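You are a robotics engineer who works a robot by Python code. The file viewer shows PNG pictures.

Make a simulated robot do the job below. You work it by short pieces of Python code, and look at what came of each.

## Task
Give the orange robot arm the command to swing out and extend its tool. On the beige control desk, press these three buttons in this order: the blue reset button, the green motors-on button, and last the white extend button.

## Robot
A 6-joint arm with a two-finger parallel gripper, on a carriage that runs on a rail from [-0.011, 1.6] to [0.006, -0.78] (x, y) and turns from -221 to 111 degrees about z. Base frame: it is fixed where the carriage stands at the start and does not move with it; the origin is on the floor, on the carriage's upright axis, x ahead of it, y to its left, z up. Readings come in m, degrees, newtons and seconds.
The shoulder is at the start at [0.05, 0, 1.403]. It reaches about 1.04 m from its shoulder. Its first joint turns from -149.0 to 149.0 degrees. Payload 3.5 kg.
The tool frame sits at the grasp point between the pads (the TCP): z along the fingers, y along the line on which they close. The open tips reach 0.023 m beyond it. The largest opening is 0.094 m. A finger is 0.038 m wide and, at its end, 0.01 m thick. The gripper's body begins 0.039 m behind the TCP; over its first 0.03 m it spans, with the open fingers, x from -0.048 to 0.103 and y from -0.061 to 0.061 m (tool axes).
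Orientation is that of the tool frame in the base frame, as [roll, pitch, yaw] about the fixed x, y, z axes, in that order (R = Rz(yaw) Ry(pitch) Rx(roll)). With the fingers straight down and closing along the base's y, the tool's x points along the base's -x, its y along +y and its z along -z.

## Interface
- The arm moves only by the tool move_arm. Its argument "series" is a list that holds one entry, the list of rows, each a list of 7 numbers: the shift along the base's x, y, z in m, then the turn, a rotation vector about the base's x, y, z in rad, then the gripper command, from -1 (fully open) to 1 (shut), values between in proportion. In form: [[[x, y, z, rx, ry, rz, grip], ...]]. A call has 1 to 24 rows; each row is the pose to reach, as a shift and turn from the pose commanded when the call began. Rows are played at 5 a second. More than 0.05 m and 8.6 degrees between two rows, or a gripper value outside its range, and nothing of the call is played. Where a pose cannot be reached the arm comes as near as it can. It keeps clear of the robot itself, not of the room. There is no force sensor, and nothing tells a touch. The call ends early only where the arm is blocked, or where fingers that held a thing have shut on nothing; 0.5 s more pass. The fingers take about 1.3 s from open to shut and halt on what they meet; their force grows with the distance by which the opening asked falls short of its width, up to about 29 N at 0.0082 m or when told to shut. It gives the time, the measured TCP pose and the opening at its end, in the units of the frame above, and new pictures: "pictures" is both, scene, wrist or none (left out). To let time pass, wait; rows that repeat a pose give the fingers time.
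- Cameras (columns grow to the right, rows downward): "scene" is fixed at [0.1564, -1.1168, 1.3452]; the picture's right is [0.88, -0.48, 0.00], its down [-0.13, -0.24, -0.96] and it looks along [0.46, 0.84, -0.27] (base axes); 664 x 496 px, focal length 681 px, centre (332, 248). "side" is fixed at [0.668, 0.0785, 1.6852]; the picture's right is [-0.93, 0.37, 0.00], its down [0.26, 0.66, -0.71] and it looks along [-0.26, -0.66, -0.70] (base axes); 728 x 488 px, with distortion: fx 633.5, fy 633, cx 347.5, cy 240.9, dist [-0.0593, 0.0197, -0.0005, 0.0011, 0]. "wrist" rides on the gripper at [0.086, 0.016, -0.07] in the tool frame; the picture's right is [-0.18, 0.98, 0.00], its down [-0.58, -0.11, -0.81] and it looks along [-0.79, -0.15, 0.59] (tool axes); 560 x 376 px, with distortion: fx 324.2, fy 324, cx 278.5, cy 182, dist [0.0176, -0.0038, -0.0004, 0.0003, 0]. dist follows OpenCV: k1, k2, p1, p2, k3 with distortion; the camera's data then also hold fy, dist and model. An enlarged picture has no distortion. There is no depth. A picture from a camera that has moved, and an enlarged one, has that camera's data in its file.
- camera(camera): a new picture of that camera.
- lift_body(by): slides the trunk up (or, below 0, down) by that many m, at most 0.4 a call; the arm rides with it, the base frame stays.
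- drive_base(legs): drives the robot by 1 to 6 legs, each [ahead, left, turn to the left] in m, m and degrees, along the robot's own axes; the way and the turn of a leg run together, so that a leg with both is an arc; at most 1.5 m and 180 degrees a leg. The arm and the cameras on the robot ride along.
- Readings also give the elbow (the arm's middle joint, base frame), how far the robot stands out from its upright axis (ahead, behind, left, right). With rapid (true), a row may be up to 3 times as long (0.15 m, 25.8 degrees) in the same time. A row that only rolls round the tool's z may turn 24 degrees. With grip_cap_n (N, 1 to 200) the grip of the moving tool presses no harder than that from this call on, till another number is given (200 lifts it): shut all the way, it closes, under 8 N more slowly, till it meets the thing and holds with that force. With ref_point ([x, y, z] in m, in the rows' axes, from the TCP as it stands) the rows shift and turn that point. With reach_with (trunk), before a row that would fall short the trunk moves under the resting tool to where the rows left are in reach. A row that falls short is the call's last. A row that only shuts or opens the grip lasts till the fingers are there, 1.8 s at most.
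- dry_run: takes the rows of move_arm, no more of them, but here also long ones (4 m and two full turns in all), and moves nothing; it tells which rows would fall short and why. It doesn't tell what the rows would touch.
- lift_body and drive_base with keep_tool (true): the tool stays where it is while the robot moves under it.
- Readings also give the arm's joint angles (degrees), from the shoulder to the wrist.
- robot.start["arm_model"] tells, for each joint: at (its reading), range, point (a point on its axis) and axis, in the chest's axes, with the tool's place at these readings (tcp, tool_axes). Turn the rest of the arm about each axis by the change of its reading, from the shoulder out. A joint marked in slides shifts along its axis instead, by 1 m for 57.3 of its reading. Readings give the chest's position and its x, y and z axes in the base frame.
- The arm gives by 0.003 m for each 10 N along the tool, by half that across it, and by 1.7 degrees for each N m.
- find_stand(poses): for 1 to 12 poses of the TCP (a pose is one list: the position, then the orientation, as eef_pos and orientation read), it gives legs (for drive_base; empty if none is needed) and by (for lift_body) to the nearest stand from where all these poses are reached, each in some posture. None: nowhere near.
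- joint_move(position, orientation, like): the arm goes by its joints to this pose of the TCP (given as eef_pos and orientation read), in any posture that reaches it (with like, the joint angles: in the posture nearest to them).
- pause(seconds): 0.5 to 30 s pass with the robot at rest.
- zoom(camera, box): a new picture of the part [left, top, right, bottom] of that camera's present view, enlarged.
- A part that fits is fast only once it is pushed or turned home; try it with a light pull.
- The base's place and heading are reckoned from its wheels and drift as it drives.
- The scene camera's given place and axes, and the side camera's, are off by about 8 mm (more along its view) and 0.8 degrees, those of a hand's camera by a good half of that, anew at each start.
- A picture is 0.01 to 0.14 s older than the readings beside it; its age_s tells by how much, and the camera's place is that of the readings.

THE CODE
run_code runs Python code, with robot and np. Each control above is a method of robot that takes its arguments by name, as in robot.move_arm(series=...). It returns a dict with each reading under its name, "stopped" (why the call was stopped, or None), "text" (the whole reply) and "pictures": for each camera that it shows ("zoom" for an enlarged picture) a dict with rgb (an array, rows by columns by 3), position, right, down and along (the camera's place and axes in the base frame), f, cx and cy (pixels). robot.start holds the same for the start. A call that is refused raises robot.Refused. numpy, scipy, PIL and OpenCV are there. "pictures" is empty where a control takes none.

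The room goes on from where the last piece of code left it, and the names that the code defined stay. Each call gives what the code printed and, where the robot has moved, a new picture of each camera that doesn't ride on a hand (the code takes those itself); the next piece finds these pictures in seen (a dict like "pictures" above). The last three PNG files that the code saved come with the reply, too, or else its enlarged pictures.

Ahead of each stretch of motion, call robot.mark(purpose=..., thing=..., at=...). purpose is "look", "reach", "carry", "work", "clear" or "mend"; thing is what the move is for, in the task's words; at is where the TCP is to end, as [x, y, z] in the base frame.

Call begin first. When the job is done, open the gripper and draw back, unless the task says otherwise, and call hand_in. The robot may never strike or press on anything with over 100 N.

Request:
begin()

```text
The code runs in /workdir/runs/start0.
t: 0.0
eef_pos: [0.1797, -0.5228, 1.2306]
orientation: [180.0, 0.0, 180.0]
gripper_width: 0.0941
joint angles: [76.1, 0.0, 4.0, 4.0, 0.0, -90.0, -76.1]
elbow: [0.1569, -0.4298, 1.4034]
trunk travel left (down, up): [-0.928, 0.042]
robot x, y, heading: [-0.0003, 0.0006, 0.1]
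stands out: [0.228, 0.219, 1.811, 0.991]
chest position: [-0.0006, 0.0003, 1.4032]
chest axes: [[1.0, 0.0, 0.0], [0.0, 1.0, 0.0], [0.0, 0.0, 1.0]]
at 0 s; pictures: scene, side
```

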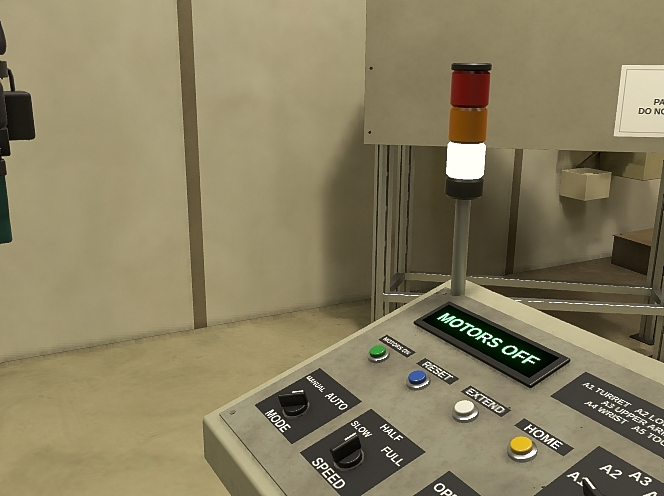

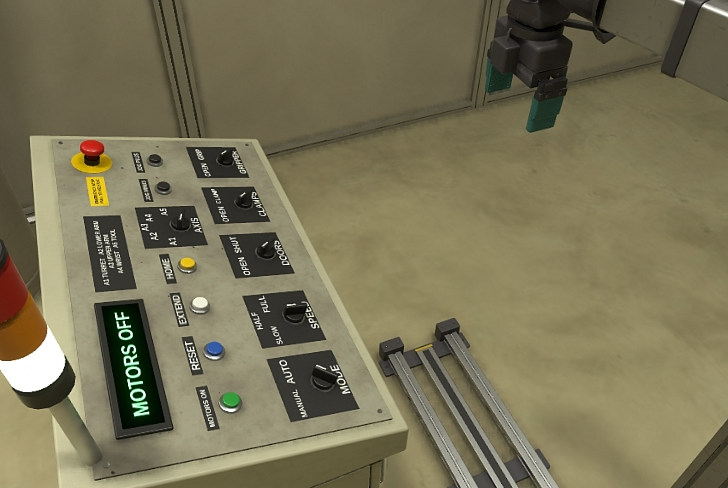

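```python
from PIL import Image
s=robot.start
print({k:v for k,v in s.items() if k!='pictures'})
for k,p in s['pictures'].items(): print(k,{a:b for a,b in p.items() if a!='rgb'})
z1=robot.zoom(camera='scene',box=[350,320,560,477])
z2=robot.zoom(camera='side',box=[130,240,400,430])
w=robot.camera(camera='wrist')
for n,z in (('z1',z1),('z2',z2),('w',w)):
    for k,p in z['pictures'].items():
        print(n,k,p['rgb'].shape,{a:b for a,b in p.items() if a!='rgb'})
        Image.fromarray(p['rgb']).save(n+'.png')
```

```text
{'stopped': None, 'text': 't: 0.0\neef_pos: [0.1797, -0.5228, 1.2306]\norientation: [180.0, 0.0, 180.0]\ngripper_width: 0.0941\njoint angles: [76.1, 0.0, 4.0, 4.0, 0.0, -90.0, -76.1]\nelbow: [0.1569, -0.4298, 1.4034]\ntrunk travel left (down, up): [-0.928, 0.042]\nrobot x, y, heading: [-0.0003, 0.0006, 0.1]\nstands out: [0.228, 0.219, 1.811, 0.991]\nchest position: [-0.0006, 0.0003, 1.4032]\nchest axes: [[1.0, 0.0, 0.0], [0.0, 1.0, 0.0], [0.0, 0.0, 1.0]]', 't': 0.0, 'eef_pos': [0.1797, -0.5228, 1.2306], 'orientation': [180.0, 0.0, 180.0], 'gripper_width': 0.0941, 'joint angles': [76.1, 0.0, 4.0, 4.0, 0.0, -90.0, -76.1], 'elbow': [0.1569, -0.4298, 1.4034], 'trunk travel left (down, up)': [-0.928, 0.042], 'robot x, y, heading': [-0.0003, 0.0006, 0.1], 'stands out': [0.228, 0.219, 1.811, 0.991], 'chest position': [-0.0006, 0.0003, 1.4032], 'chest axes': [[1.0, 0.0, 0.0], [0.0, 1.0, 0.0], [0.0, 0.0, 1.0]], 'arm_model': {'at': [76.08, 0.0, 3.99, 3.99, 0.0, -90.0, -76.07], 'range': [[-147.0, 147.0], [0.0, 0.0], [0.0, 14.0], [0.0, 14.0], [-164.0, 164.0], [-115.0, 115.0], [-172.0, 172.0]], 'point': [[0.05, 0.0, -0.11], [0.05, 0.0, 0.0], [0.1342, -0.3394, 0.0], [0.1557, -0.4265, 0.0], [0.1557, -0.4265, 0.0], [0.1798, -0.5235, 0.0], [0.1798, -0.5235, -0.065]], 'axis':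 [[0.0, 0.0, -1.0], [0.0, 0.0, 0.0], [0.2407, -0.9706, 0.0], [0.2407, -0.9706, 0.0], [0.2407, -0.9706, 0.0], [-0.9706, -0.2407, 0.0001], [-0.0001, 0.0, -1.0]], 'slides': [False, False, True, True, False, False, False], 'tcp': [0.1798, -0.5235, -0.172], 'tool_axes': [[-1.0, 0.0, 0.0001], [0.0, 1.0, 0.0], [-0.0001, 0.0, -1.0]]}}
scene {'position': array([ 0.1564, -1.1168,  1.3452]), 'right': array([ 0.8771, -0.4804,  0.    ]), 'down': array([-0.1296, -0.2367, -0.9629]), 'along': array([ 0.4626,  0.8445, -0.2698]), 'f': 681.4, 'cx': 332.0, 'cy': 248.0, 'age_s': 0.09}
wrist {'position': array([ 0.0931, -0.5081,  1.3005]), 'right': array([ 1.826e-01,  9.832e-01, -9.000e-04]), 'down': array([ 0.5814, -0.1072,  0.8065]), 'along': array([ 0.7929, -0.1478, -0.5912]), 'f': 324.2, 'cx': 278.5, 'cy': 182.0, 'fy': 324.0, 'dist': array([ 0.0176, -0.0038, -0.0004,  0.0003,  0.    ]), 'model': 'radial', 'age_s': 0.032}
side {'position': array([0.668 , 0.0785, 1.6852]), 'right': array([-0.93  ,  0.3675,  0.    ]), 'down': array([ 0.2591,  0.6557, -0.7092]), 'along': array([-0.2607, -0.6596, -0.705 ]), 'f': 633.5, 'cx': 347.5, 'cy': 240.9, 'fy': 633.0, 'dist': array([-0.0593,  0.0197, -0.0005,  0.0011,  0.    ]), 'model': 'radial', 'age_s': 0.071}
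z1 zoom (496, 664, 3) {'position': array([ 0.1564, -1.1168,  1.3452]), 'right': array([ 0.8771, -0.4804,  0.    ]), 'down': array([-0.1296, -0.2367, -0.9629]), 'along': array([ 0.4626,  0.8445, -0.2698]), 'f': 2152.6, 'cx': -56.6, 'cy': -227.5, 'age_s': 0.09}
z2 zoom (485, 728, 3) {'position': array([0.668 , 0.0785, 1.6852]), 'right': array([-0.93  ,  0.3675,  0.    ]), 'down': array([ 0.2591,  0.6557, -0.7092]), 'along': array([-0.2607, -0.6596, -0.705 ]), 'f': 1596.5, 'cx': 575.3, 'cy': 2.1, 'age_s': 0.071}
w wrist (376, 560, 3) {'position': array([ 0.0931, -0.5081,  1.3005]), 'right': array([ 1.826e-01,  9.832e-01, -9.000e-04]), 'down': array([ 0.5814, -0.1072,  0.8065]), 'along': array([ 0.7929, -0.1478, -0.5912]), 'f': 324.2, 'cx': 278.5, 'cy': 182.0, 'fy': 324.0, 'dist': array([ 0.0176, -0.0038, -0.0004,  0.0003,  0.    ]), 'model': 'radial', 'age_s': 0.032}
at 0 s; pictures: z1.png, z2.png, w.png
```

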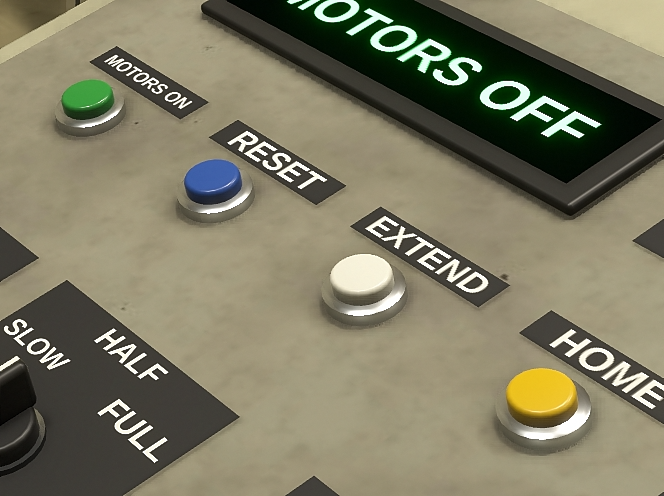

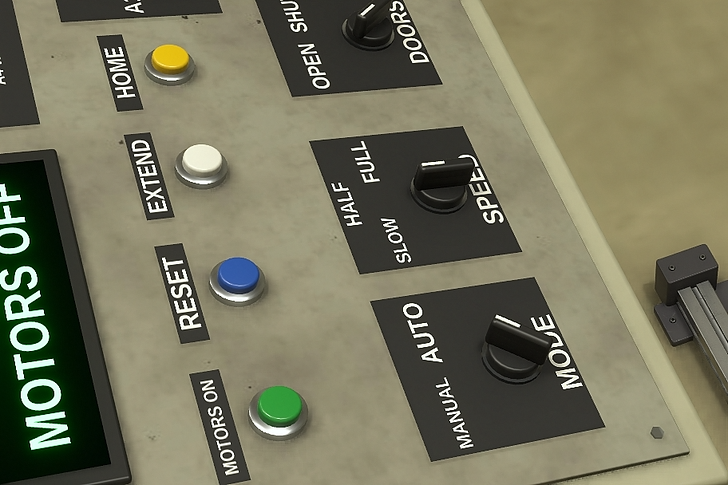

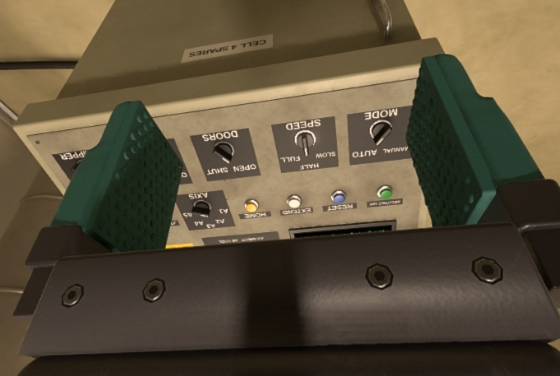

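```python
def Z(cam,box,name=None):
    z=robot.zoom(camera=cam,box=box)['pictures']['zoom']
    if name: Image.fromarray(z['rgb']).save(name+'.png')
    return z
zw=Z('wrist',[225,105,420,236],'zw')
zs=Z('scene',[190,260,506,496],'zs')
zd=Z('side',[0,120,540,482],'zd')
for z in (zw,zs,zd): print(z['rgb'].shape,{a:b for a,b in z.items() if a!='rgb'})
```

```text
(375, 560, 3) {'position': array([ 0.0931, -0.5081,  1.3005]), 'right': array([ 1.826e-01,  9.832e-01, -9.000e-04]), 'down': array([ 0.5814, -0.1072,  0.8065]), 'along': array([ 0.7929, -0.1478, -0.5912]), 'f': 929.9, 'cx': 154.5, 'cy': 220.5, 'age_s': 0.032}
(496, 664, 3) {'position': array([ 0.1564, -1.1168,  1.3452]), 'right': array([ 0.8771, -0.4804,  0.    ]), 'down': array([-0.1296, -0.2367, -0.9629]), 'along': array([ 0.4626,  0.8445, -0.2698]), 'f': 1431.7, 'cx': 298.4, 'cy': -25.1, 'age_s': 0.09}
(485, 728, 3) {'position': array([0.668 , 0.0785, 1.6852]), 'right': array([-0.93  ,  0.3675,  0.    ]), 'down': array([ 0.2591,  0.6557, -0.7092]), 'along': array([-0.2607, -0.6596, -0.705 ]), 'f': 828.9, 'cx': 469.9, 'cy': 161.1, 'age_s': 0.071}
at 0 s; pictures: zw.png, zs.png, zd.png
```

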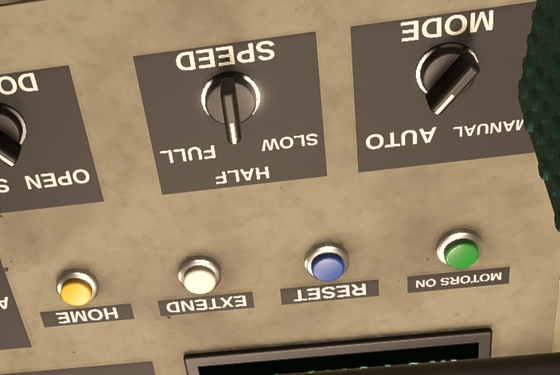

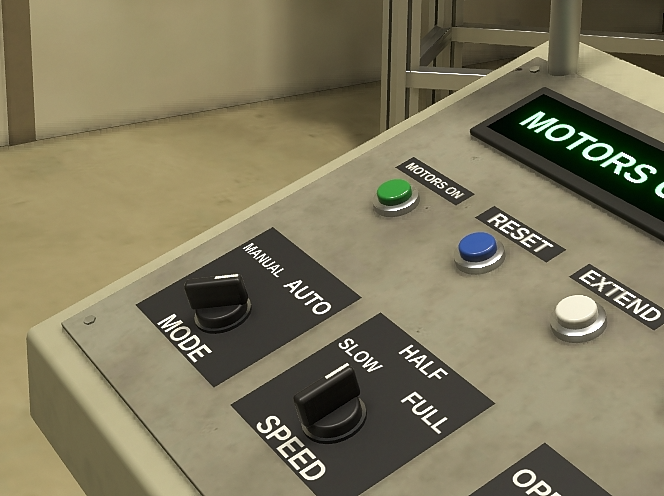

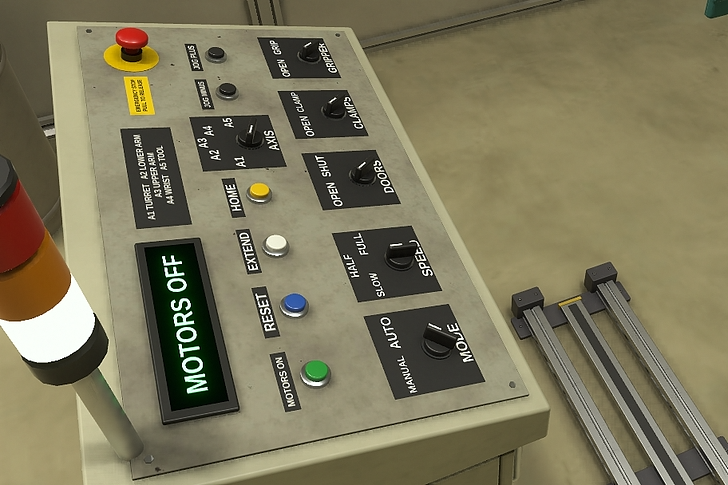

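```python
from scipy.optimize import least_squares
from scipy.spatial.transform import Rotation as Rot
import cv2
Z1=z1['pictures']['zoom'];Z2=z2['pictures']['zoom']
def ray(c,uv):
    d=c['right']*(uv[0]-c['cx'])/c['f']+c['down']*(uv[1]-c['cy'])/c['f']+c['along'];return d/np.linalg.norm(d)
def proj(c,P):
    d=np.asarray(P)-c['position'];z=d@c['along'];return np.array([c['cx']+c['f']*(d@c['right'])/z,c['cy']+c['f']*(d@c['down'])/z]).T
def tri(o):
    A=np.zeros((3,3));b=np.zeros(3)
    for _,c,uv in o:
        d=ray(c,uv);M=np.eye(3)-np.outer(d,d);A+=M;b+=M@c['position']
    return np.linalg.solve(A,b)
obs={
'green':[('s',Z1,(88,96)),('d',Z2,(278,403)),('w',zw,(462,253))],
'blue':[('s',Z1,(213,177)),('d',Z2,(238,272)),('w',zw,(328,266))],
'white':[('s',Z1,(361,273)),('d',Z2,(202,157)),('w',zw,(201,280))],
'yellow':[('s',Z1,(541,391)),('d',Z2,(170,56)),('w',zw,(76,293))],
'mBL':[('s',zs,(136,304)),('d',Z2,(605,427))],
'mTL':[('s',zs,(273,227)),('d',Z2,(430,461))],
'mTR':[('s',zs,(361,298)),('d',Z2,(371,301)),('w',zw,(358,172))],
'mBR':[('s',zs,(215,386)),('d',Z2,(535,278)),('w',zw,(351,26))],
'sBL':[('s',zs,(231,404)),('d',Z2,(521,251)),('w',zw,(316,32))],
'sTL':[('s',zs,(380,312)),('d',Z2,(360,273)),('w',zw,(327,176))],
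'sTR':[('s',zs,(495,404)),('d',Z2,(310,141)),('w',zw,(162,194))],
'sBR':[('d',Z2,(463,126)),('w',zw,(134,56))],
'rTL':[('s',Z1,(238,120)),('d',Z2,(180,344)),('w',zw,(380,296))],
'rTR':[('s',Z1,(346,186)),('d',Z2,(155,247)),('w',zw,(281,306))],
'rBR':[('s',Z1,(317,204)),('d',Z2,(183,243)),('w',zw,(280,288))],
'rBL':[('s',Z1,(209,137)),('d',Z2,(210,339)),('w',zw,(379,278))],
'hTL':[('s',Z1,(551,311)),('d',Z2,(117,111)),('w',zw,(133,320))],
'hBL':[('s',Z1,(520,333)),('d',Z2,(143,109)),('w',zw,(130,303))],
}
for k,o in obs.items():
    P=tri(o);print(k,P.round(4),[(n,(proj(c,P)-uv).round(1)) for n,c,uv in o])
a=Z('side',[460,0,640,140],'a');b=Z('scene',[0,60,200,260],'b')
for z in (a,b): print(z['rgb'].shape,{a:b for a,b in z.items() if a!='rgb'})
```

```text
green [ 0.6399 -0.3911  0.9505] [('s', array([27.7,  8.8])), ('d', array([17.3, -7.4])), ('w', array([13.6,  2. ]))]
blue [ 0.6409 -0.4807  0.9502] [('s', array([26.4,  9.7])), ('d', array([15.4, -6.3])), ('w', array([12.2,  2.6]))]
white [ 0.6424 -0.5697  0.9503] [('s', array([25.8,  9. ])), ('d', array([13.9, -4.7])), ('w', array([10.7,  2.6]))]
yellow [ 0.6439 -0.66    0.9496] [('s', array([26.5,  9.9])), ('d', array([12.5, -4.7])), ('w', array([10.9,  2.2]))]
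mBL [ 0.4731 -0.3421  0.8923] [('s', array([15.9, -0.7])), ('d', array([18.4, -0.1]))]
mTL [ 0.5739 -0.3397  0.9234] [('s', array([14.8, -2.3])), ('d', array([19.1,  1.9]))]
mTR [ 0.5742 -0.4564  0.9209] [('s', array([18.7,  4.5])), ('d', array([13.8, -7.9])), ('w', array([12.6, -1.2]))]
mBR [ 0.4747 -0.4571  0.891 ] [('s', array([18.2,  4.4])), ('d', array([11.9, -7.6])), ('w', array([11.5, -2.6]))]
sBL [ 0.4753 -0.4779  0.8913] [('s', array([19.3,  3.4])), ('d', array([13. , -6.6])), ('w', array([10.2, -2.6]))]
sTL [ 0.5746 -0.4767  0.9213] [('s', array([18.5,  4.5])), ('d', array([13.9, -7.1])), ('w', array([11.8, -0.6]))]
sTR [ 0.5764 -0.5859  0.9198] [('s', array([17.6,  4.7])), ('d', array([12. , -5.9])), ('w', array([10.7, -0.1]))]
sBR [ 0.4832 -0.593   0.8823] [('d', array([-0.9, -1.2])), ('w', array([ 1. , -1.2]))]
rTL [ 0.6807 -0.4447  0.9527] [('s', array([27.4,  7.2])), ('d', array([15.6, -7.6])), ('w', array([13.1,  0.8]))]
rTR [ 0.6813 -0.5148  0.9524] [('s', array([27.3,  7.7])), ('d', array([13.6, -8.1])), ('w', array([13.2,  0.1]))]
rBR [ 0.6662 -0.5148  0.9476] [('s', array([25.5,  9.1])), ('d', array([13.6, -6.9])), ('w', array([12.3,  1.5]))]
rBL [ 0.6651 -0.4451  0.9479] [('s', array([26.7,  8.5])), ('d', array([15.5, -7.3])), ('w', array([13. ,  1.6]))]
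hTL [ 0.6832 -0.6252  0.9517] [('s', array([27.9,  8. ])), ('d', array([12.8, -6.4])), ('w', array([12. ,  0.5]))]
hBL [ 0.6683 -0.6251  0.9467] [('s', array([26.4,  9. ])), ('d', array([12.6, -5.6])), ('w', array([11.3,  1.5]))]
(485, 728, 3) {'position': array([0.668 , 0.0785, 1.6852]), 'right': array([-0.93  ,  0.3675,  0.    ]), 'down': array([ 0.2591,  0.6557, -0.7092]), 'along': array([-0.2607, -0.6596, -0.705 ]), 'f': 2132.8, 'cx': -326.9, 'cy': 826.0, 'age_s': 0.071}
(496, 664, 3) {'position': array([ 0.1564, -1.1168,  1.3452]), 'right': array([ 0.8771, -0.4804,  0.    ]), 'down': array([-0.1296, -0.2367, -0.9629]), 'along': array([ 0.4626,  0.8445, -0.2698]), 'f': 1689.8, 'cx': 823.4, 'cy': 466.2, 'age_s': 0.09}
at 0 s; pictures: a.png, b.png
```

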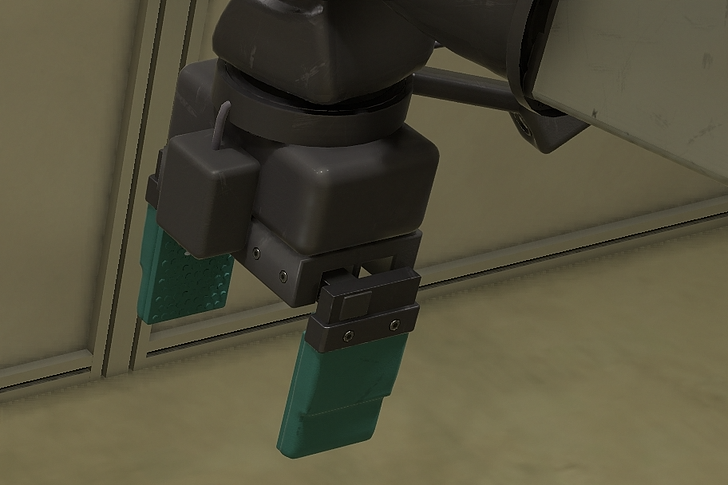

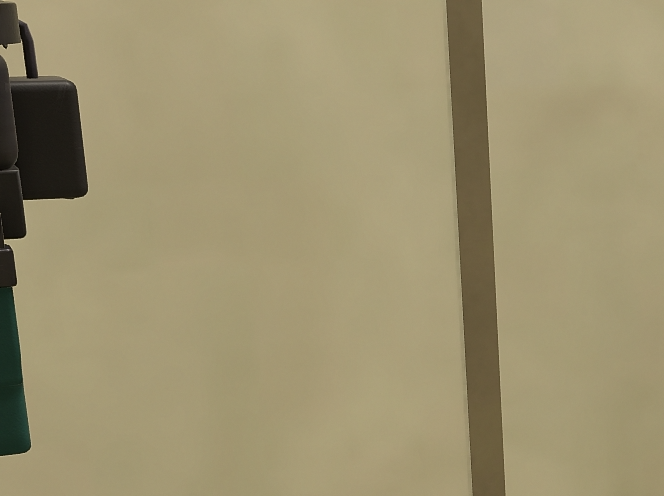

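```python
tcp0=np.array(s['eef_pos'])
known=[('d',a,(331,450),tcp0+[0,0.057,-0.023]),('d',a,(185,317),tcp0+[0,-0.047,-0.023]),('s',b,(32,453),tcp0+[0.019,-0.057,-0.023])]
for n,c,uv,P in known: print(n,proj(c,P),uv)
def adj(c,e):
    M=np.array([c['right'],c['down'],c['along']]).T
    M2=M@Rot.from_rotvec(e[3:]).as_matrix()
    d=dict(c);d['position']=c['position']+M@e[:3];d['right'],d['down'],d['along']=M2.T;return d
def bundle(obs,known,ks=3.):
    keys=list(obs);ci={'s':0,'d':1,'w':2}
    sig=np.array([[.005,.005,.009,.009,.009,.009]]*2+[[.003,.003,.005,.005,.005,.005]])
    def res(x):
        E=x[:18].reshape(3,6);P=x[18:].reshape(-1,3);r=[(E/sig).ravel()]
        for k,p in zip(keys,P):
            for n,c,uv in obs[k]: r.append((proj(adj(c,E[ci[n]]),p)-uv)/1.0)
        for n,c,uv,p in known: r.append((proj(adj(c,E[ci[n]]),p)-uv)/ks)
        return np.concatenate(r)
    x0=np.concatenate([np.zeros(18)]+[tri(obs[k]) for k in keys])
    so=least_squares(res,x0,x_scale=0.01)
    C=np.linalg.inv(so.jac.T@so.jac)
    E=so.x[:18].reshape(3,6);P=dict(zip(keys,so.x[18:].reshape(-1,3)))
    print('rms',np.sqrt(np.mean(so.fun**2)),'E',E.round(4),'sd',np.sqrt(np.diag(C))[18:24].round(4))
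    return dict(zip('sdw',E)),P
E,P=bundle(obs,known)
for k in P: print(k,P[k].round(4))
def plane(P):
    Q=np.array([v for k,v in P.items() if len(k)==3]);m=Q.mean(0);n=np.linalg.svd(Q-m)[2][2];n*=np.sign(n[2]);return m,n,((Q-m)@n)
m,n,r=plane(P);print(n,np.degrees(np.arccos(n[2])),r.round(4),[(P[k]-m)@n for k in('green','blue','white','yellow')])
R0=Rot.from_euler('xyz',s['orientation'],degrees=True)
ax=np.cross([0,0,-1],-n);rv=ax/np.linalg.norm(ax)*np.arccos(n[2]);print(rv)
rows=[]
for k in('blue','green','white'):
    for h in (0.06,0.02,0.06):
        rows.append(list(P[k]+n*h-tcp0)+list(rv)+[1])
print(robot.dry_run(series=[rows])['text'])
```

```text
d [331.54713271 451.01804582] (331, 450)
d [189.46517663 316.7483229 ] (185, 317)
s [ 91.84361821 465.88554864] (32, 453)
rms 0.601286620577703 E [[ 0.0054  0.0015  0.0031 -0.0073  0.0182  0.0059]
 [ 0.0013  0.0001  0.0037  0.0024 -0.0005  0.0065]
 [-0.0003  0.001   0.0008 -0.0005  0.0033 -0.0001]] sd [0.0037 0.003  0.0032 0.0036 0.0029 0.0032]
green [ 0.6475 -0.397   0.9458]
blue [ 0.6479 -0.4871  0.9459]
white [ 0.6486 -0.5768  0.9462]
yellow [ 0.6492 -0.6674  0.946 ]
mBL [ 0.4806 -0.3521  0.887 ]
mTL [ 0.581  -0.3521  0.9166]
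mTR [ 0.5812 -0.4619  0.9163]
mBR [ 0.4816 -0.4616  0.8866]
sBL [ 0.4819 -0.4826  0.8869]
sTL [ 0.5815 -0.4824  0.9168]
sTR [ 0.5823 -0.5923  0.9157]
sBR [ 0.4821 -0.5918  0.8867]
rTL [ 0.6879 -0.4514  0.9476]
rTR [ 0.688  -0.5217  0.9475]
rBR [ 0.673  -0.5217  0.9431]
rBL [ 0.6724 -0.4516  0.9431]
hTL [ 0.6887 -0.6326  0.9473]
hBL [ 0.674  -0.6326  0.9426]
[-0.28268607 -0.00391259  0.9592045 ] 16.422200394745776 [-0.0001 -0.      0.0001 -0.0003 -0.      0.0005 -0.0003  0.0002 -0.0002
  0.0001  0.0001 -0.      0.0001 -0.0002] [np.float64(0.009383210864276481), np.float64(0.009665293359787656), np.float64(0.010124855950160752), np.float64(0.010138061416617045)]
[ 0.00396668 -0.28659402  0.        ]
would fall short: row 1, 2, 3, 4, 5, 6, 7, 8, 9 (row 1: the arm can't take that pose from this posture; short by 0.504 m and 16.0 degrees; no clear posture reaches the last pose from here; with reach_with the robot looks for a place from which the rows are in reach)
at 0 s; pictures: scene, side
```

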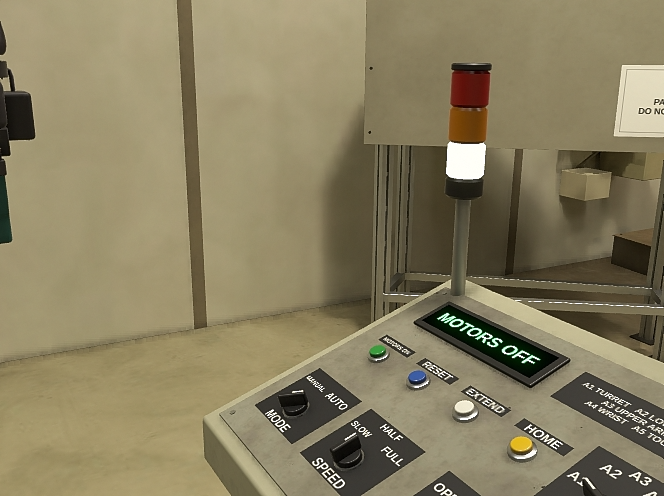

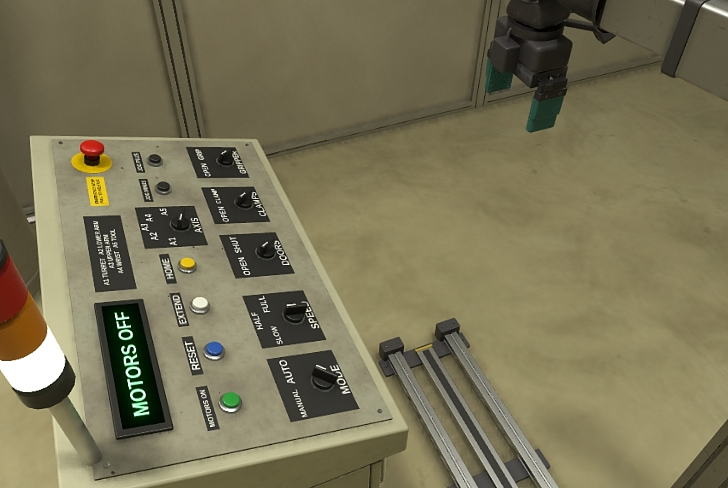

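```python
Rp=Rot.from_rotvec(rv)*R0
ori=Rp.as_euler('xyz',degrees=True);print(ori)
poses=[list(P[k]+n*h)+list(ori) for k in('blue','green','white') for h in (0.06,0.015)]
print(robot.find_stand(poses=poses)['text'])
d=P['blue']+n*0.06-tcp0;print(d)
for row in ([d[0],d[1],0,0,0,0,1],[d[0],d[1],0,*rv,1],[0,0,-0.02,0,0,0,1],[0,0,-0.05,0,0,0,1],[0,0,-0.1,0,0,0,1],[0,0,-0.22,0,0,0,1],[*d,0,0,0,1],[0,0,0,*rv,1]):
    print(np.round(row,3),robot.dry_run(series=[[row]])['text'])
```

```text
[179.766292    16.42058312 179.96627927]
legs: None
by: None
[ 0.4512651   0.03549235 -0.2271877 ]
[0.451 0.035 0.    0.    0.    0.    1.   ] every row is in reach
[ 0.451  0.035  0.     0.004 -0.287  0.     1.   ] would fall short: row 1 (row 1: the arm can't take that pose from this posture; short by 0.238 m and 8.0 degrees; no clear posture reaches the last pose from here; it does with the tool turned by [0.0, 15.0, 0.0] degrees about the base axes; with reach_with the robot looks for a place from which the rows are in reach)
[ 0.    0.   -0.02  0.    0.    0.    1.  ] would fall short: row 1 (row 1: the arm can't take that pose from this posture; short by 0.02 m and 0.0 degrees; no clear posture reaches the last pose from here; with reach_with the robot looks for a place from which the rows are in reach)
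[ 0.    0.   -0.05  0.    0.    0.    1.  ] would fall short: row 1 (row 1: the arm can't take that pose from this posture; short by 0.049 m and 0.0 degrees; the last pose is in reach with the trunk moved by -0.05 m; with reach_with the robot looks for a place from which the rows are in reach)
[ 0.   0.  -0.1  0.   0.   0.   1. ] would fall short: row 1 (row 1: the arm can't take that pose from this posture; short by 0.099 m and 0.0 degrees; the last pose is in reach with the trunk moved by -0.1 m; with reach_with the robot looks for a place from which the rows are in reach)
[ 0.    0.   -0.22  0.    0.    0.    1.  ] would fall short: row 1 (row 1: the arm can't take that pose from this posture; short by 0.219 m and 0.0 degrees; no clear posture reaches the last pose from here; with reach_with the robot looks for a place from which the rows are in reach)
[ 0.451  0.035 -0.227  0.     0.     0.     1.   ] would fall short: row 1 (row 1: the arm can't take that pose from this posture; short by 0.504 m and 0.0 degrees; no clear posture reaches the last pose from here; with reach_with the robot looks for a place from which the rows are in reach)
[ 0.     0.     0.     0.004 -0.287  0.     1.   ] would fall short: row 1 (row 1: the arm can't take that pose from this posture; short by 0.002 m and 8.0 degrees; no clear posture reaches the last pose from here; it does with the tool turned by [0.0, 15.0, 0.0] degrees about the base axes; with reach_with the robot looks for a place from which the rows are in reach)
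at 0 s; pictures: scene, side
```

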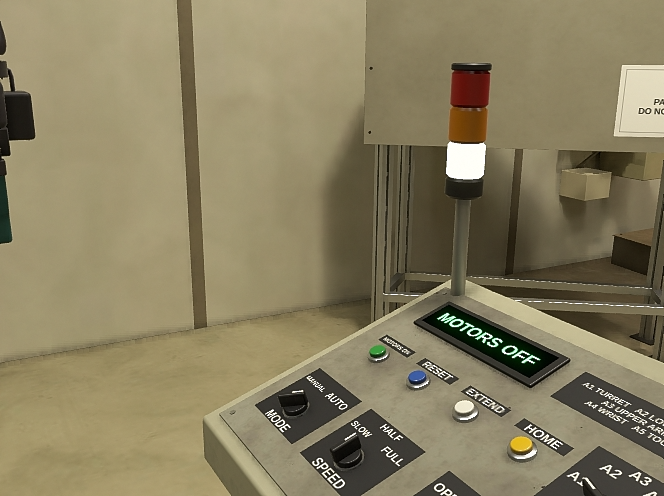

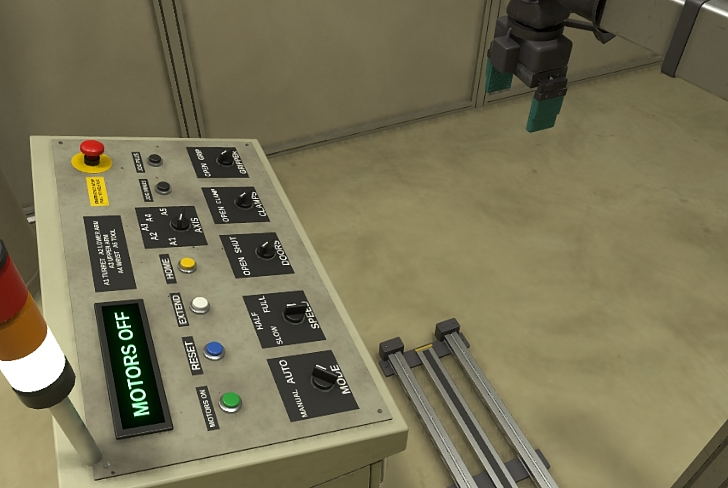

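```python
tb=tri([('s',adj(zs,E['s']),(564,71)),('d',adj(zd,E['d']),(129,447))]);print('tower base',tb)
L=0.172
tgt=P['blue']+n*0.021
N=16;rows=[]
for i in range(1,N+1):
    u=i/N;u=u*u*(3-2*u)
    th=np.linalg.norm(rv)*u
    rows.append([(tgt[0]-tcp0[0])*u,(tgt[1]-tcp0[1])*u,L*(1-np.cos(th)),*(rv*u),min(1,-1+2*i/8)])
rows=np.array(rows);print(rows.round(3))
print(robot.dry_run(series=[rows.tolist()])['text'])
last=rows[-1]
print(robot.dry_run(series=[[last.tolist(),(last+[0,.09,0,0,0,0,0]).tolist(),(last+[0,-.09,0,0,0,0,0]).tolist()]])['text'])
```

```text
tower base [ 0.82181136 -0.35726062  0.98542353]
[[ 0.005  0.     0.     0.    -0.003  0.    -0.75 ]
 [ 0.02   0.002  0.     0.    -0.012  0.    -0.5  ]
 [ 0.043  0.003  0.     0.    -0.026  0.    -0.25 ]
 [ 0.072  0.006  0.     0.001 -0.045  0.     0.   ]
 [ 0.107  0.008  0.     0.001 -0.066  0.     0.25 ]
 [ 0.146  0.011  0.001  0.001 -0.091  0.     0.5  ]
 [ 0.188  0.014  0.001  0.002 -0.117  0.     0.75 ]
 [ 0.231  0.018  0.002  0.002 -0.143  0.     1.   ]
 [ 0.274  0.021  0.002  0.002 -0.17   0.     1.   ]
 [ 0.316  0.024  0.003  0.003 -0.196  0.     1.   ]
 [ 0.355  0.027  0.004  0.003 -0.22   0.     1.   ]
 [ 0.39   0.03   0.005  0.003 -0.242  0.     1.   ]
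 [ 0.42   0.032  0.006  0.004 -0.26   0.     1.   ]
 [ 0.442  0.034  0.006  0.004 -0.274  0.     1.   ]
 [ 0.457  0.035  0.007  0.004 -0.283  0.     1.   ]
 [ 0.462  0.036  0.007  0.004 -0.287  0.     1.   ]]
every row is in reach
would fall short: row 3 (row 3: the arm can't take that pose from this posture; short by 0.011 m and 0.0 degrees; another posture of the arm reaches the last pose; with reach_with the robot looks for a place from which the rows are in reach)
at 0 s; pictures: scene, side
```

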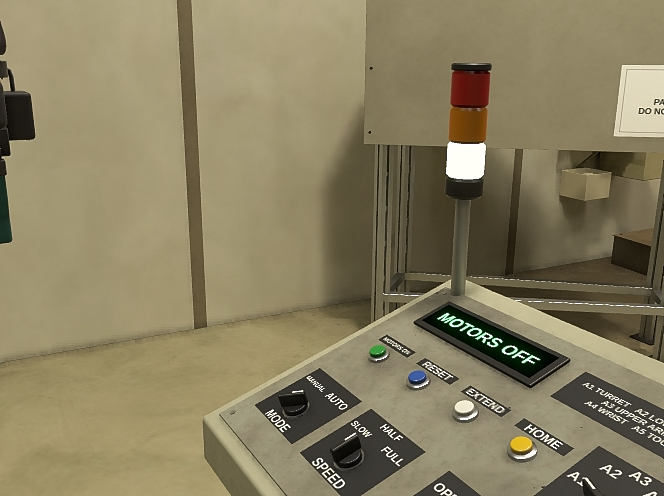

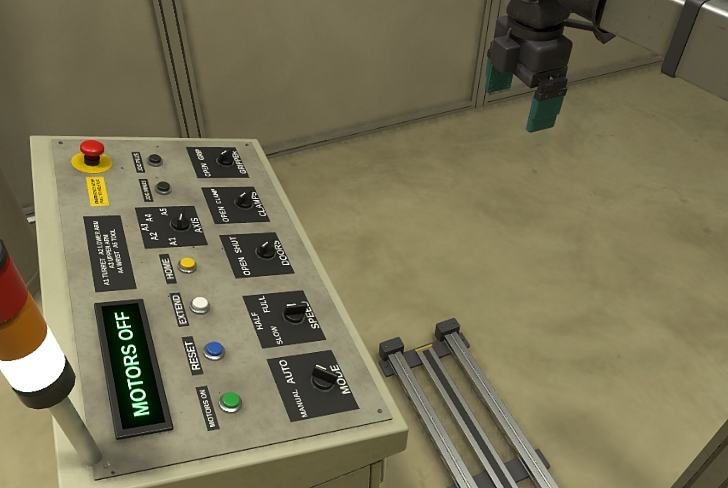

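```python
def dr(rr): return robot.dry_run(series=[[list(map(float,r)) for r in rr]])['text']
Y=lambda y:last+[0,y,0,0,0,0,0]
print(dr([last]+[Y(y) for y in np.linspace(0.09,-0.09,10)]))
print(dr([last]+[Y(y) for y in np.linspace(0.0,-0.15,16)]))
print(dr([Y(-0.09)]))
print(dr(list(rows)+[Y(y) for y in np.linspace(-0.02,-0.14,7)]))
```

```text
every row is in reach
every row is in reach
every row is in reach
every row is in reach
at 0 s; pictures: scene, side
```

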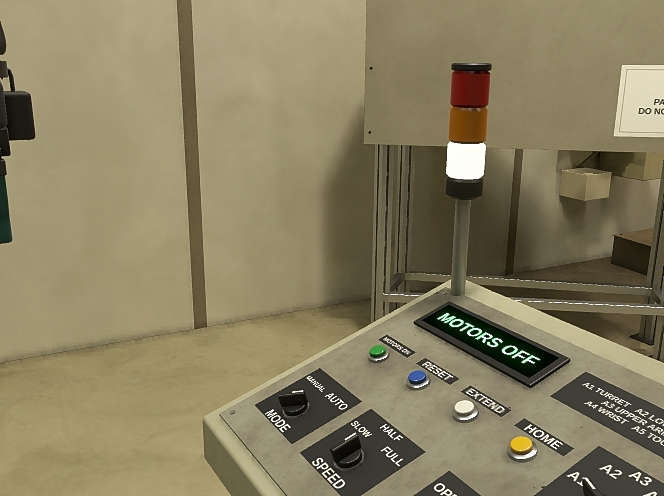

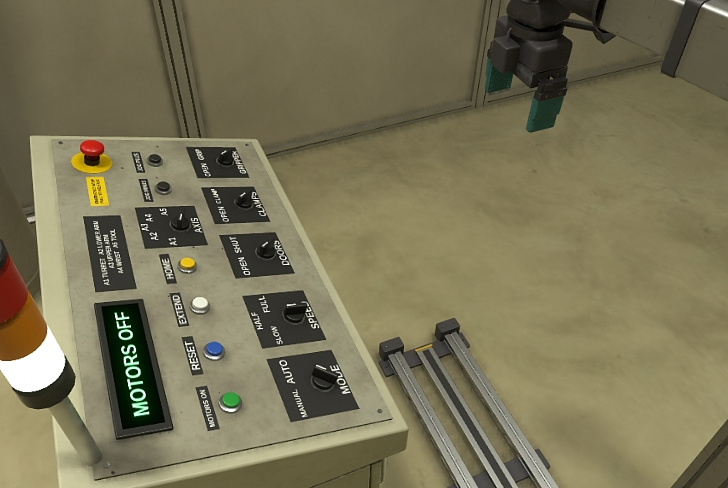

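```python
robot.mark(purpose='reach',thing='blue reset button',at=[float(tgt[0]),float(tgt[1]),float(tgt[2]+0.03)])
r1=robot.move_arm(series=[rows.tolist()],pictures='wrist');print(r1['text'])
def near(cam,Pt,hw,name):
    c=s['pictures'][cam];u,v=proj(adj(c,E['s' if cam=='scene' else 'd']),Pt);H,W=c['rgb'].shape[:2];hh=hw*H/W
    u=np.clip(u,hw,W-hw);v=np.clip(v,hh,H-hh)
    return Z(cam,[int(u-hw),int(v-hh),int(u+hw),int(v+hh)],name)
t1=np.array(r1['eef_pos'])
s1=near('scene',t1,70,'s1');d1=near('side',t1,90,'d1')
Image.fromarray(r1['pictures']['wrist']['rgb']).save('w1.png')
```

```text
t: 1.6
eef_pos: [0.2735, -0.5156, 1.2316]
orientation: [179.9, 3.4, -180.0]
gripper_width: 0.0348
joint angles: [67.4, 0.0, 4.5, 4.5, 3.2, -88.8, -67.4]
elbow: [0.2266, -0.4263, 1.4043]
out of reach, approached as far as the arm can: row 5 (row 5: the arm can't take that pose from this posture; short by 0.012 m and 0.0 degrees)
joints allow a turn about the tool's z of: [240.0, -100.0]
trunk travel left (down, up): [-0.928, 0.042]
robot x, y, heading: [-0.0003, 0.0006, 0.1]
stands out: [0.32, 0.219, 1.811, 0.991]
chest position: [-0.0009, 0.0003, 1.4032]
chest axes: [[1.0, 0.0, 0.0002], [0.0, 1.0, 0.0], [-0.0002, 0.0, 1.0]]
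at 2 s; pictures: scene, side, s1.png, d1.png, w1.png
```

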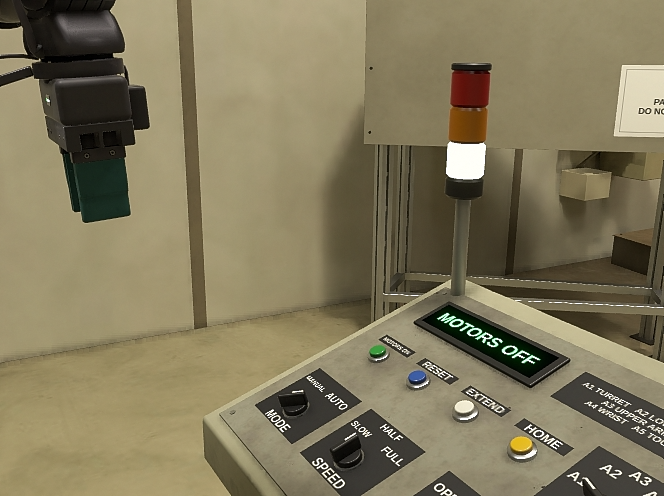

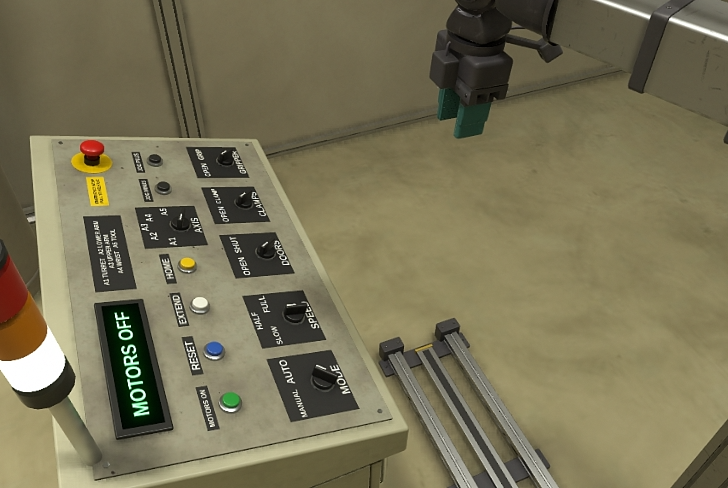

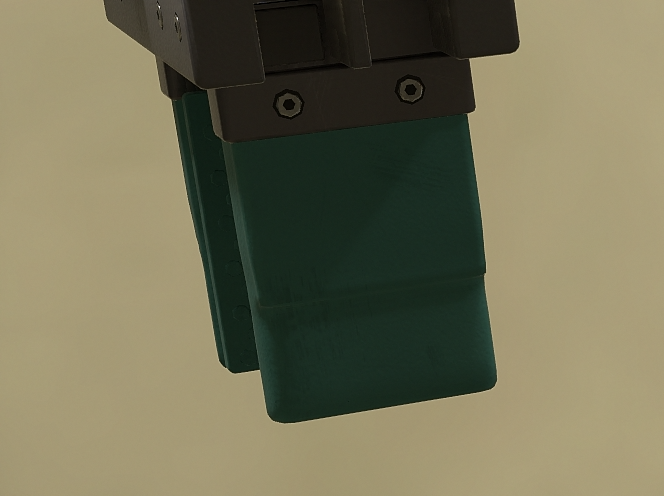

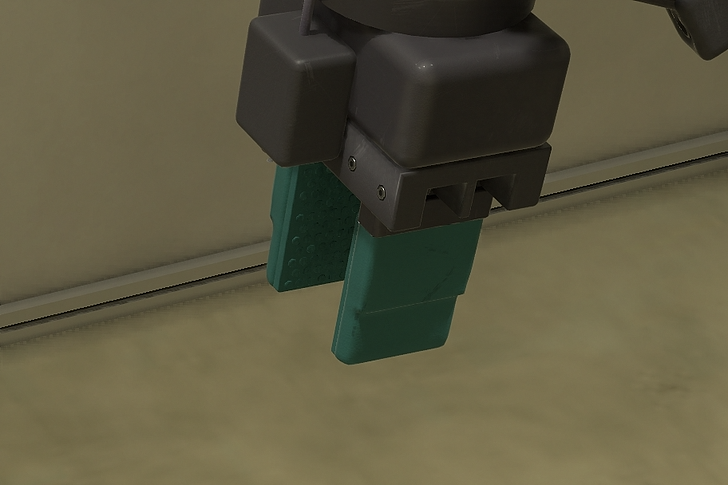

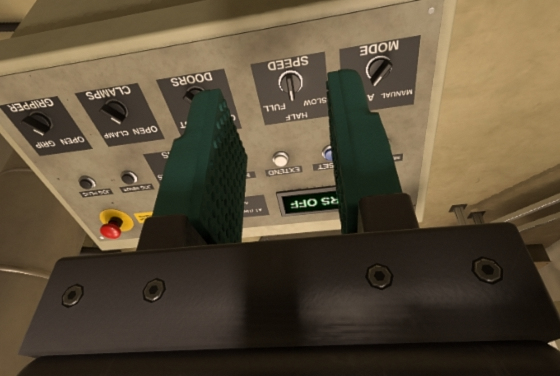

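```python
R1=Rot.from_euler('xyz',r1['orientation'],degrees=True)
rv1=(Rp*R1.inv()).as_rotvec();print(rv1)
def path(N,dz=0,th0=np.radians(3.4)):
    rows=[]
    for i in range(1,N+1):
        u=i/N;u=u*u*(3-2*u)
        th=th0+abs(rv1[1])*u
        rows.append([(tgt[0]-t1[0])*u,(tgt[1]-t1[1])*u,L*(np.cos(th0)-np.cos(th))+dz,*(rv1*u),min(1,.25+.75*i/4)])
    return np.array(rows)
for dz in (-0.004,-0.002,-0.001,-0.0005,-0.0002,0,0.0002,0.0005,0.001,0.002,0.004):
    print(dz,dr(path(14,dz))[:170]); print('   ',dr([[0,0,dz,0,0,0,1]])[:150])
for N in (12,16,20,24): print(N,dr(path(N))[:170])
zw1=Z('wrist',[240,0,450,141],'zw1')
```

```text
[ 2.23690398e-03 -2.27252610e-01 -1.83502636e-04]
-0.004 would fall short: row 1, 2, 3, 4, 5, 6, 7, 8, 9, 10, 11, 12, 13, 14 (row 1: the arm can't take that pose from this posture; short by 0.006 m and 0.0 degrees; no clear pos
    would fall short: row 1 (row 1: the arm can't take that pose from this posture; short by 0.005 m and 0.0 degrees; no clear posture reaches the last po
-0.002 would fall short: row 1, 2, 3, 4, 5, 6, 7, 8, 9, 10, 11, 12, 13, 14 (row 1: the arm can't take that pose from this posture; short by 0.004 m and 0.0 degrees; no clear pos
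    every row is in reach
-0.001 would fall short: row 6, 7, 8, 9, 10, 11, 12, 13, 14 (row 6: the arm can't take that pose from this posture; short by 0.039 m and 1.0 degrees; no clear posture reaches th
    every row is in reach
-0.0005 would fall short: row 6, 7, 8, 9, 10, 11, 12, 13, 14 (row 6: the arm can't take that pose from this posture; short by 0.019 m and 1.0 degrees; no clear posture reaches th
    every row is in reach
-0.0002 would fall short: row 6, 7, 8, 9, 10, 11, 12, 13, 14 (row 6: the arm can't take that pose from this posture; short by 0.01 m and 0.0 degrees; no clear posture reaches the
    every row is in reach
0 would fall short: row 8, 9, 10, 11, 12, 13, 14 (row 8: the arm can't take that pose from this posture; short by 0.04 m and 1.0 degrees; no clear posture reaches the last 
    every row is in reach
0.0002 would fall short: row 8, 9, 10, 11, 12, 13, 14 (row 8: the arm can't take that pose from this posture; short by 0.04 m and 1.0 degrees; no clear posture reaches the last 
    every row is in reach
0.0005 would fall short: row 8, 9, 10, 12 (row 8: the arm can't take that pose from this posture; short by 0.03 m and 1.0 degrees; no clear posture reaches the last pose from he
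    every row is in reach
0.001 would fall short: row 8, 9 (row 8: the arm can't take that pose from this posture; short by 0.01 m and 0.0 degrees; no clear posture reaches the last pose from here; it d
    every row is in reach
0.002 every row is in reach
    every row is in reach
0.004 would fall short: row 1, 2, 3, 4, 5 (row 1: the arm can't take that pose from this posture; short by 0.005 m and 0.0 degrees; another posture of the arm reaches the last 
    would fall short: row 1 (row 1: the arm can't take that pose from this posture; short by 0.003 m and 0.0 degrees; another posture of the arm reaches t
12 would fall short: row 8, 9, 10, 11, 12 (row 8: the arm can't take that pose from this posture; short by 0.043 m and 2.0 degrees; no clear posture reaches the last pose fr
16 would fall short: row 8, 9, 10, 11, 12, 13, 14, 15 (row 8: the arm can't take that pose from this posture; short by 0.035 m and 1.0 degrees; no clear posture reaches the 
20 would fall short: row 7, 8, 9, 10, 11, 12, 13, 14, 15 (row 7: the arm can't take that pose from this posture; short by 0.012 m and 0.0 degrees; no clear posture reaches t
24 would fall short: row 8, 9, 10, 11, 12, 13, 14, 15 (row 8: the arm can't take that pose from this posture; short by 0.02 m and 1.0 degrees; no clear posture reaches the l
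at 2 s; pictures: scene, side, zw1.png
```

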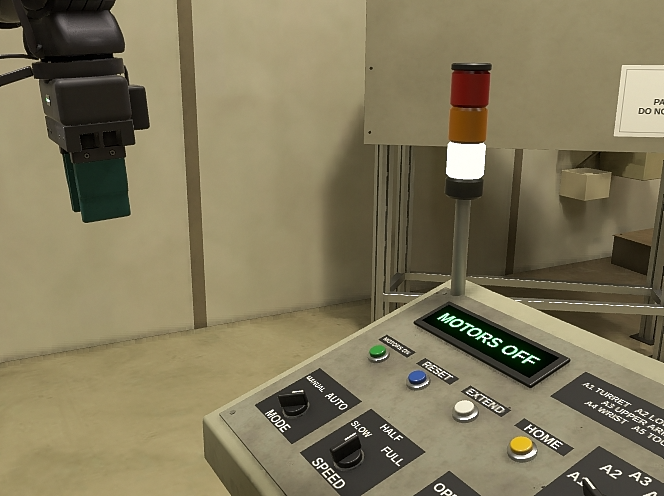

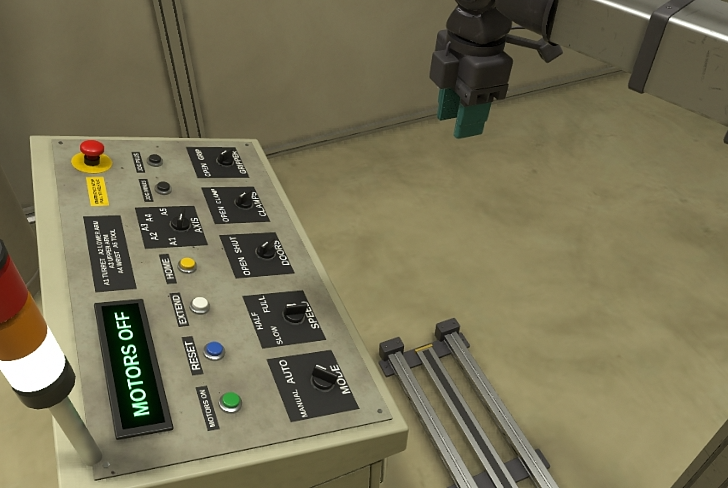

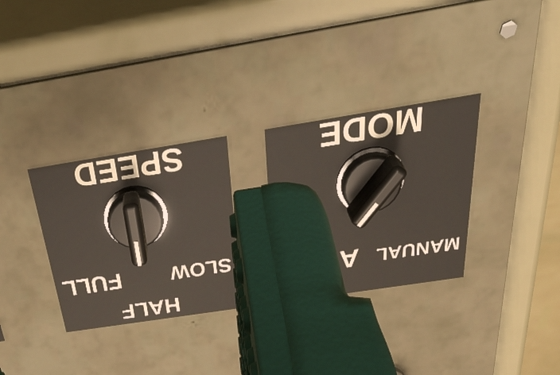

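```python
import time
def ok(rr): return dr(rr).startswith('every')
def centre(rows,guess=None,grid=np.arange(-0.004,0.00401,0.0005),verbose=True):
    rows=np.array(rows,float);out=[];c=0 if guess is None else guess
    for i,r in enumerate(rows):
        good=[c+g for g in grid if ok(out+[r+[0,0,c+g,0,0,0,0]])]
        if not good: print('none at',i);return None
        c=(min(good)+max(good))/2
        if verbose: print(i+1,round(min(good)*1e3,2),round(max(good)*1e3,2),len(good))
        out.append(r+[0,0,c,0,0,0,0])
    return np.array(out)
t=time.time();rows2=centre(path(14));print(time.time()-t);print(dr(rows2))
```

```text
1 -1.5 3.0 10
2 -1.25 3.25 10
3 -1.0 3.5 10
4 -0.75 3.75 10
5 -1.0 3.5 10
6 0.25 4.75 10
7 0.0 4.5 10
8 1.25 5.75 10
9 1.5 6.0 10
10 1.25 5.75 10
11 0.5 5.5 11
12 1.0 5.5 10
13 0.75 5.25 10
14 1.0 5.5 10
43.373472690582275
every row is in reach
at 2 s; pictures: scene, side
```

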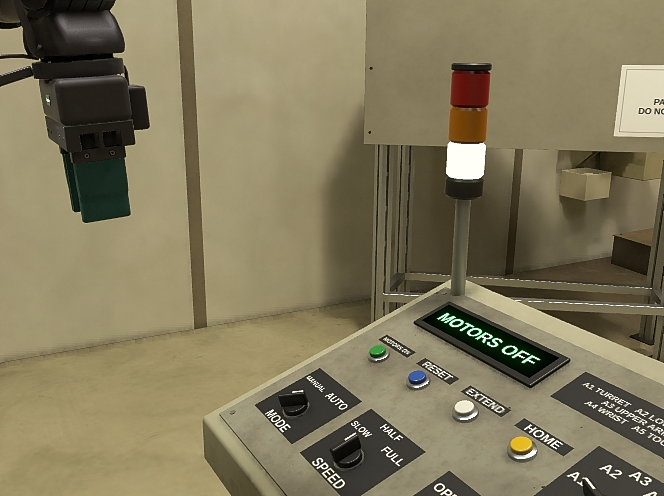

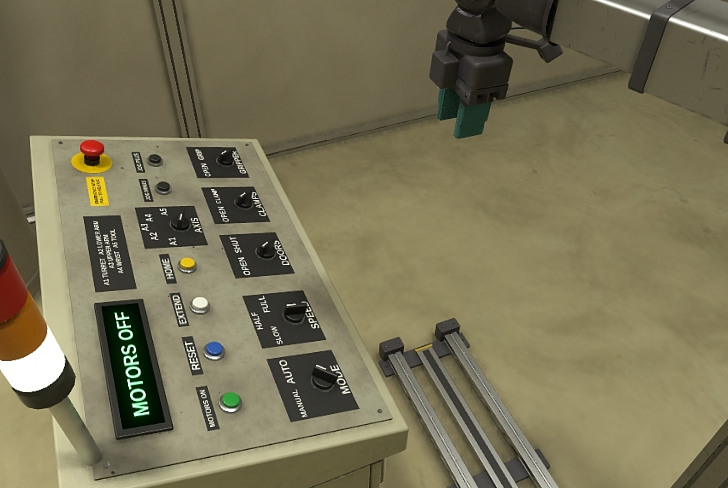

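```python
def toolpt(r,p): return np.array(r['eef_pos'])+Rot.from_euler('xyz',r['orientation'],degrees=True).apply(p)
known+= [('s',s1,(386,406),toolpt(r1,[0,-0.0274,0.023])),('d',d1,(397,356),toolpt(r1,[0,0.0274,0.023]))]
for k,uv in dict(mBL=(481,93),mBR=(265,129),mTL=(464,277),sBL=(227,136),sBR=(28,169),sTR=(66,332)).items(): obs[k].append(('w',zw1,uv))
E,P=bundle(obs,known,4.)
for k in ('green','blue','white'): print(k,P[k].round(4))
m,n2,r=plane(P);print(n2)
for nn,c,uv,p in known: print(nn,(proj(adj(c,E[nn]),p)-uv).round(1))
tgt2=P['blue']+n*0.021;print(tgt2-tgt)
u=np.arange(1,15)/14;u=u*u*(3-2*u)
rows3=rows2.copy();rows3[:,:2]+=np.outer(u,(tgt2-tgt)[:2])
print(dr(rows3))
if ok(rows3) and np.linalg.norm(tgt2-tgt)<0.012:
    robot.mark(purpose='reach',thing='blue reset button',at=[float(tgt2[0]),float(tgt2[1]),float(tgt2[2]+0.03)])
    r2=robot.move_arm(series=[rows3.tolist()],pictures='wrist');print(r2['text'])
    t2=np.array(r2['eef_pos'])
    s2=near('scene',t2,60,'s2');d2=near('side',t2,80,'d2')
    Image.fromarray(r2['pictures']['wrist']['rgb']).save('w2.png')
```

```text
rms 0.6248924456831537 E [[ 0.0064  0.0021  0.0001 -0.0052  0.0185  0.0035]
 [ 0.0002  0.0007 -0.0019  0.0025 -0.0012  0.0066]
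 [-0.0015 -0.0002  0.0003 -0.0045  0.0062 -0.0014]] sd [0.0023 0.0026 0.0027 0.0023 0.0025 0.0027]
green [ 0.6506 -0.3957  0.9458]
blue [ 0.651  -0.4863  0.9458]
white [ 0.6518 -0.5765  0.9461]
[-0.28497912 -0.0054711   0.95851811]
d [-1.7  1. ]
d [1.7 1.1]
s [ 0.7 -0.1]
s [-0.6  0.4]
d [-2.2 -1.9]
[ 3.08651732e-03  7.98049456e-04 -5.13403367e-05]
every row is in reach
t: 4.8
eef_pos: [0.6466, -0.4877, 1.239]
orientation: [179.8, 16.3, -180.0]
gripper_width: 0.0
joint angles: [41.6, 0.0, 9.6, 9.6, 11.1, -78.0, -42.8]
elbow: [0.5263, -0.4177, 1.4033]
joints allow a turn about the tool's z of: [210.0, -130.0]
trunk travel left (down, up): [-0.928, 0.042]
robot x, y, heading: [-0.0003, 0.0006, 0.1]
stands out: [0.681, 0.219, 1.811, 0.991]
chest position: [-0.0006, 0.0003, 1.4032]
chest axes: [[1.0, 0.0, 0.0], [0.0, 1.0, 0.0], [0.0, 0.0, 1.0]]
at 5 s; pictures: scene, side, s2.png, d2.png, w2.png
```

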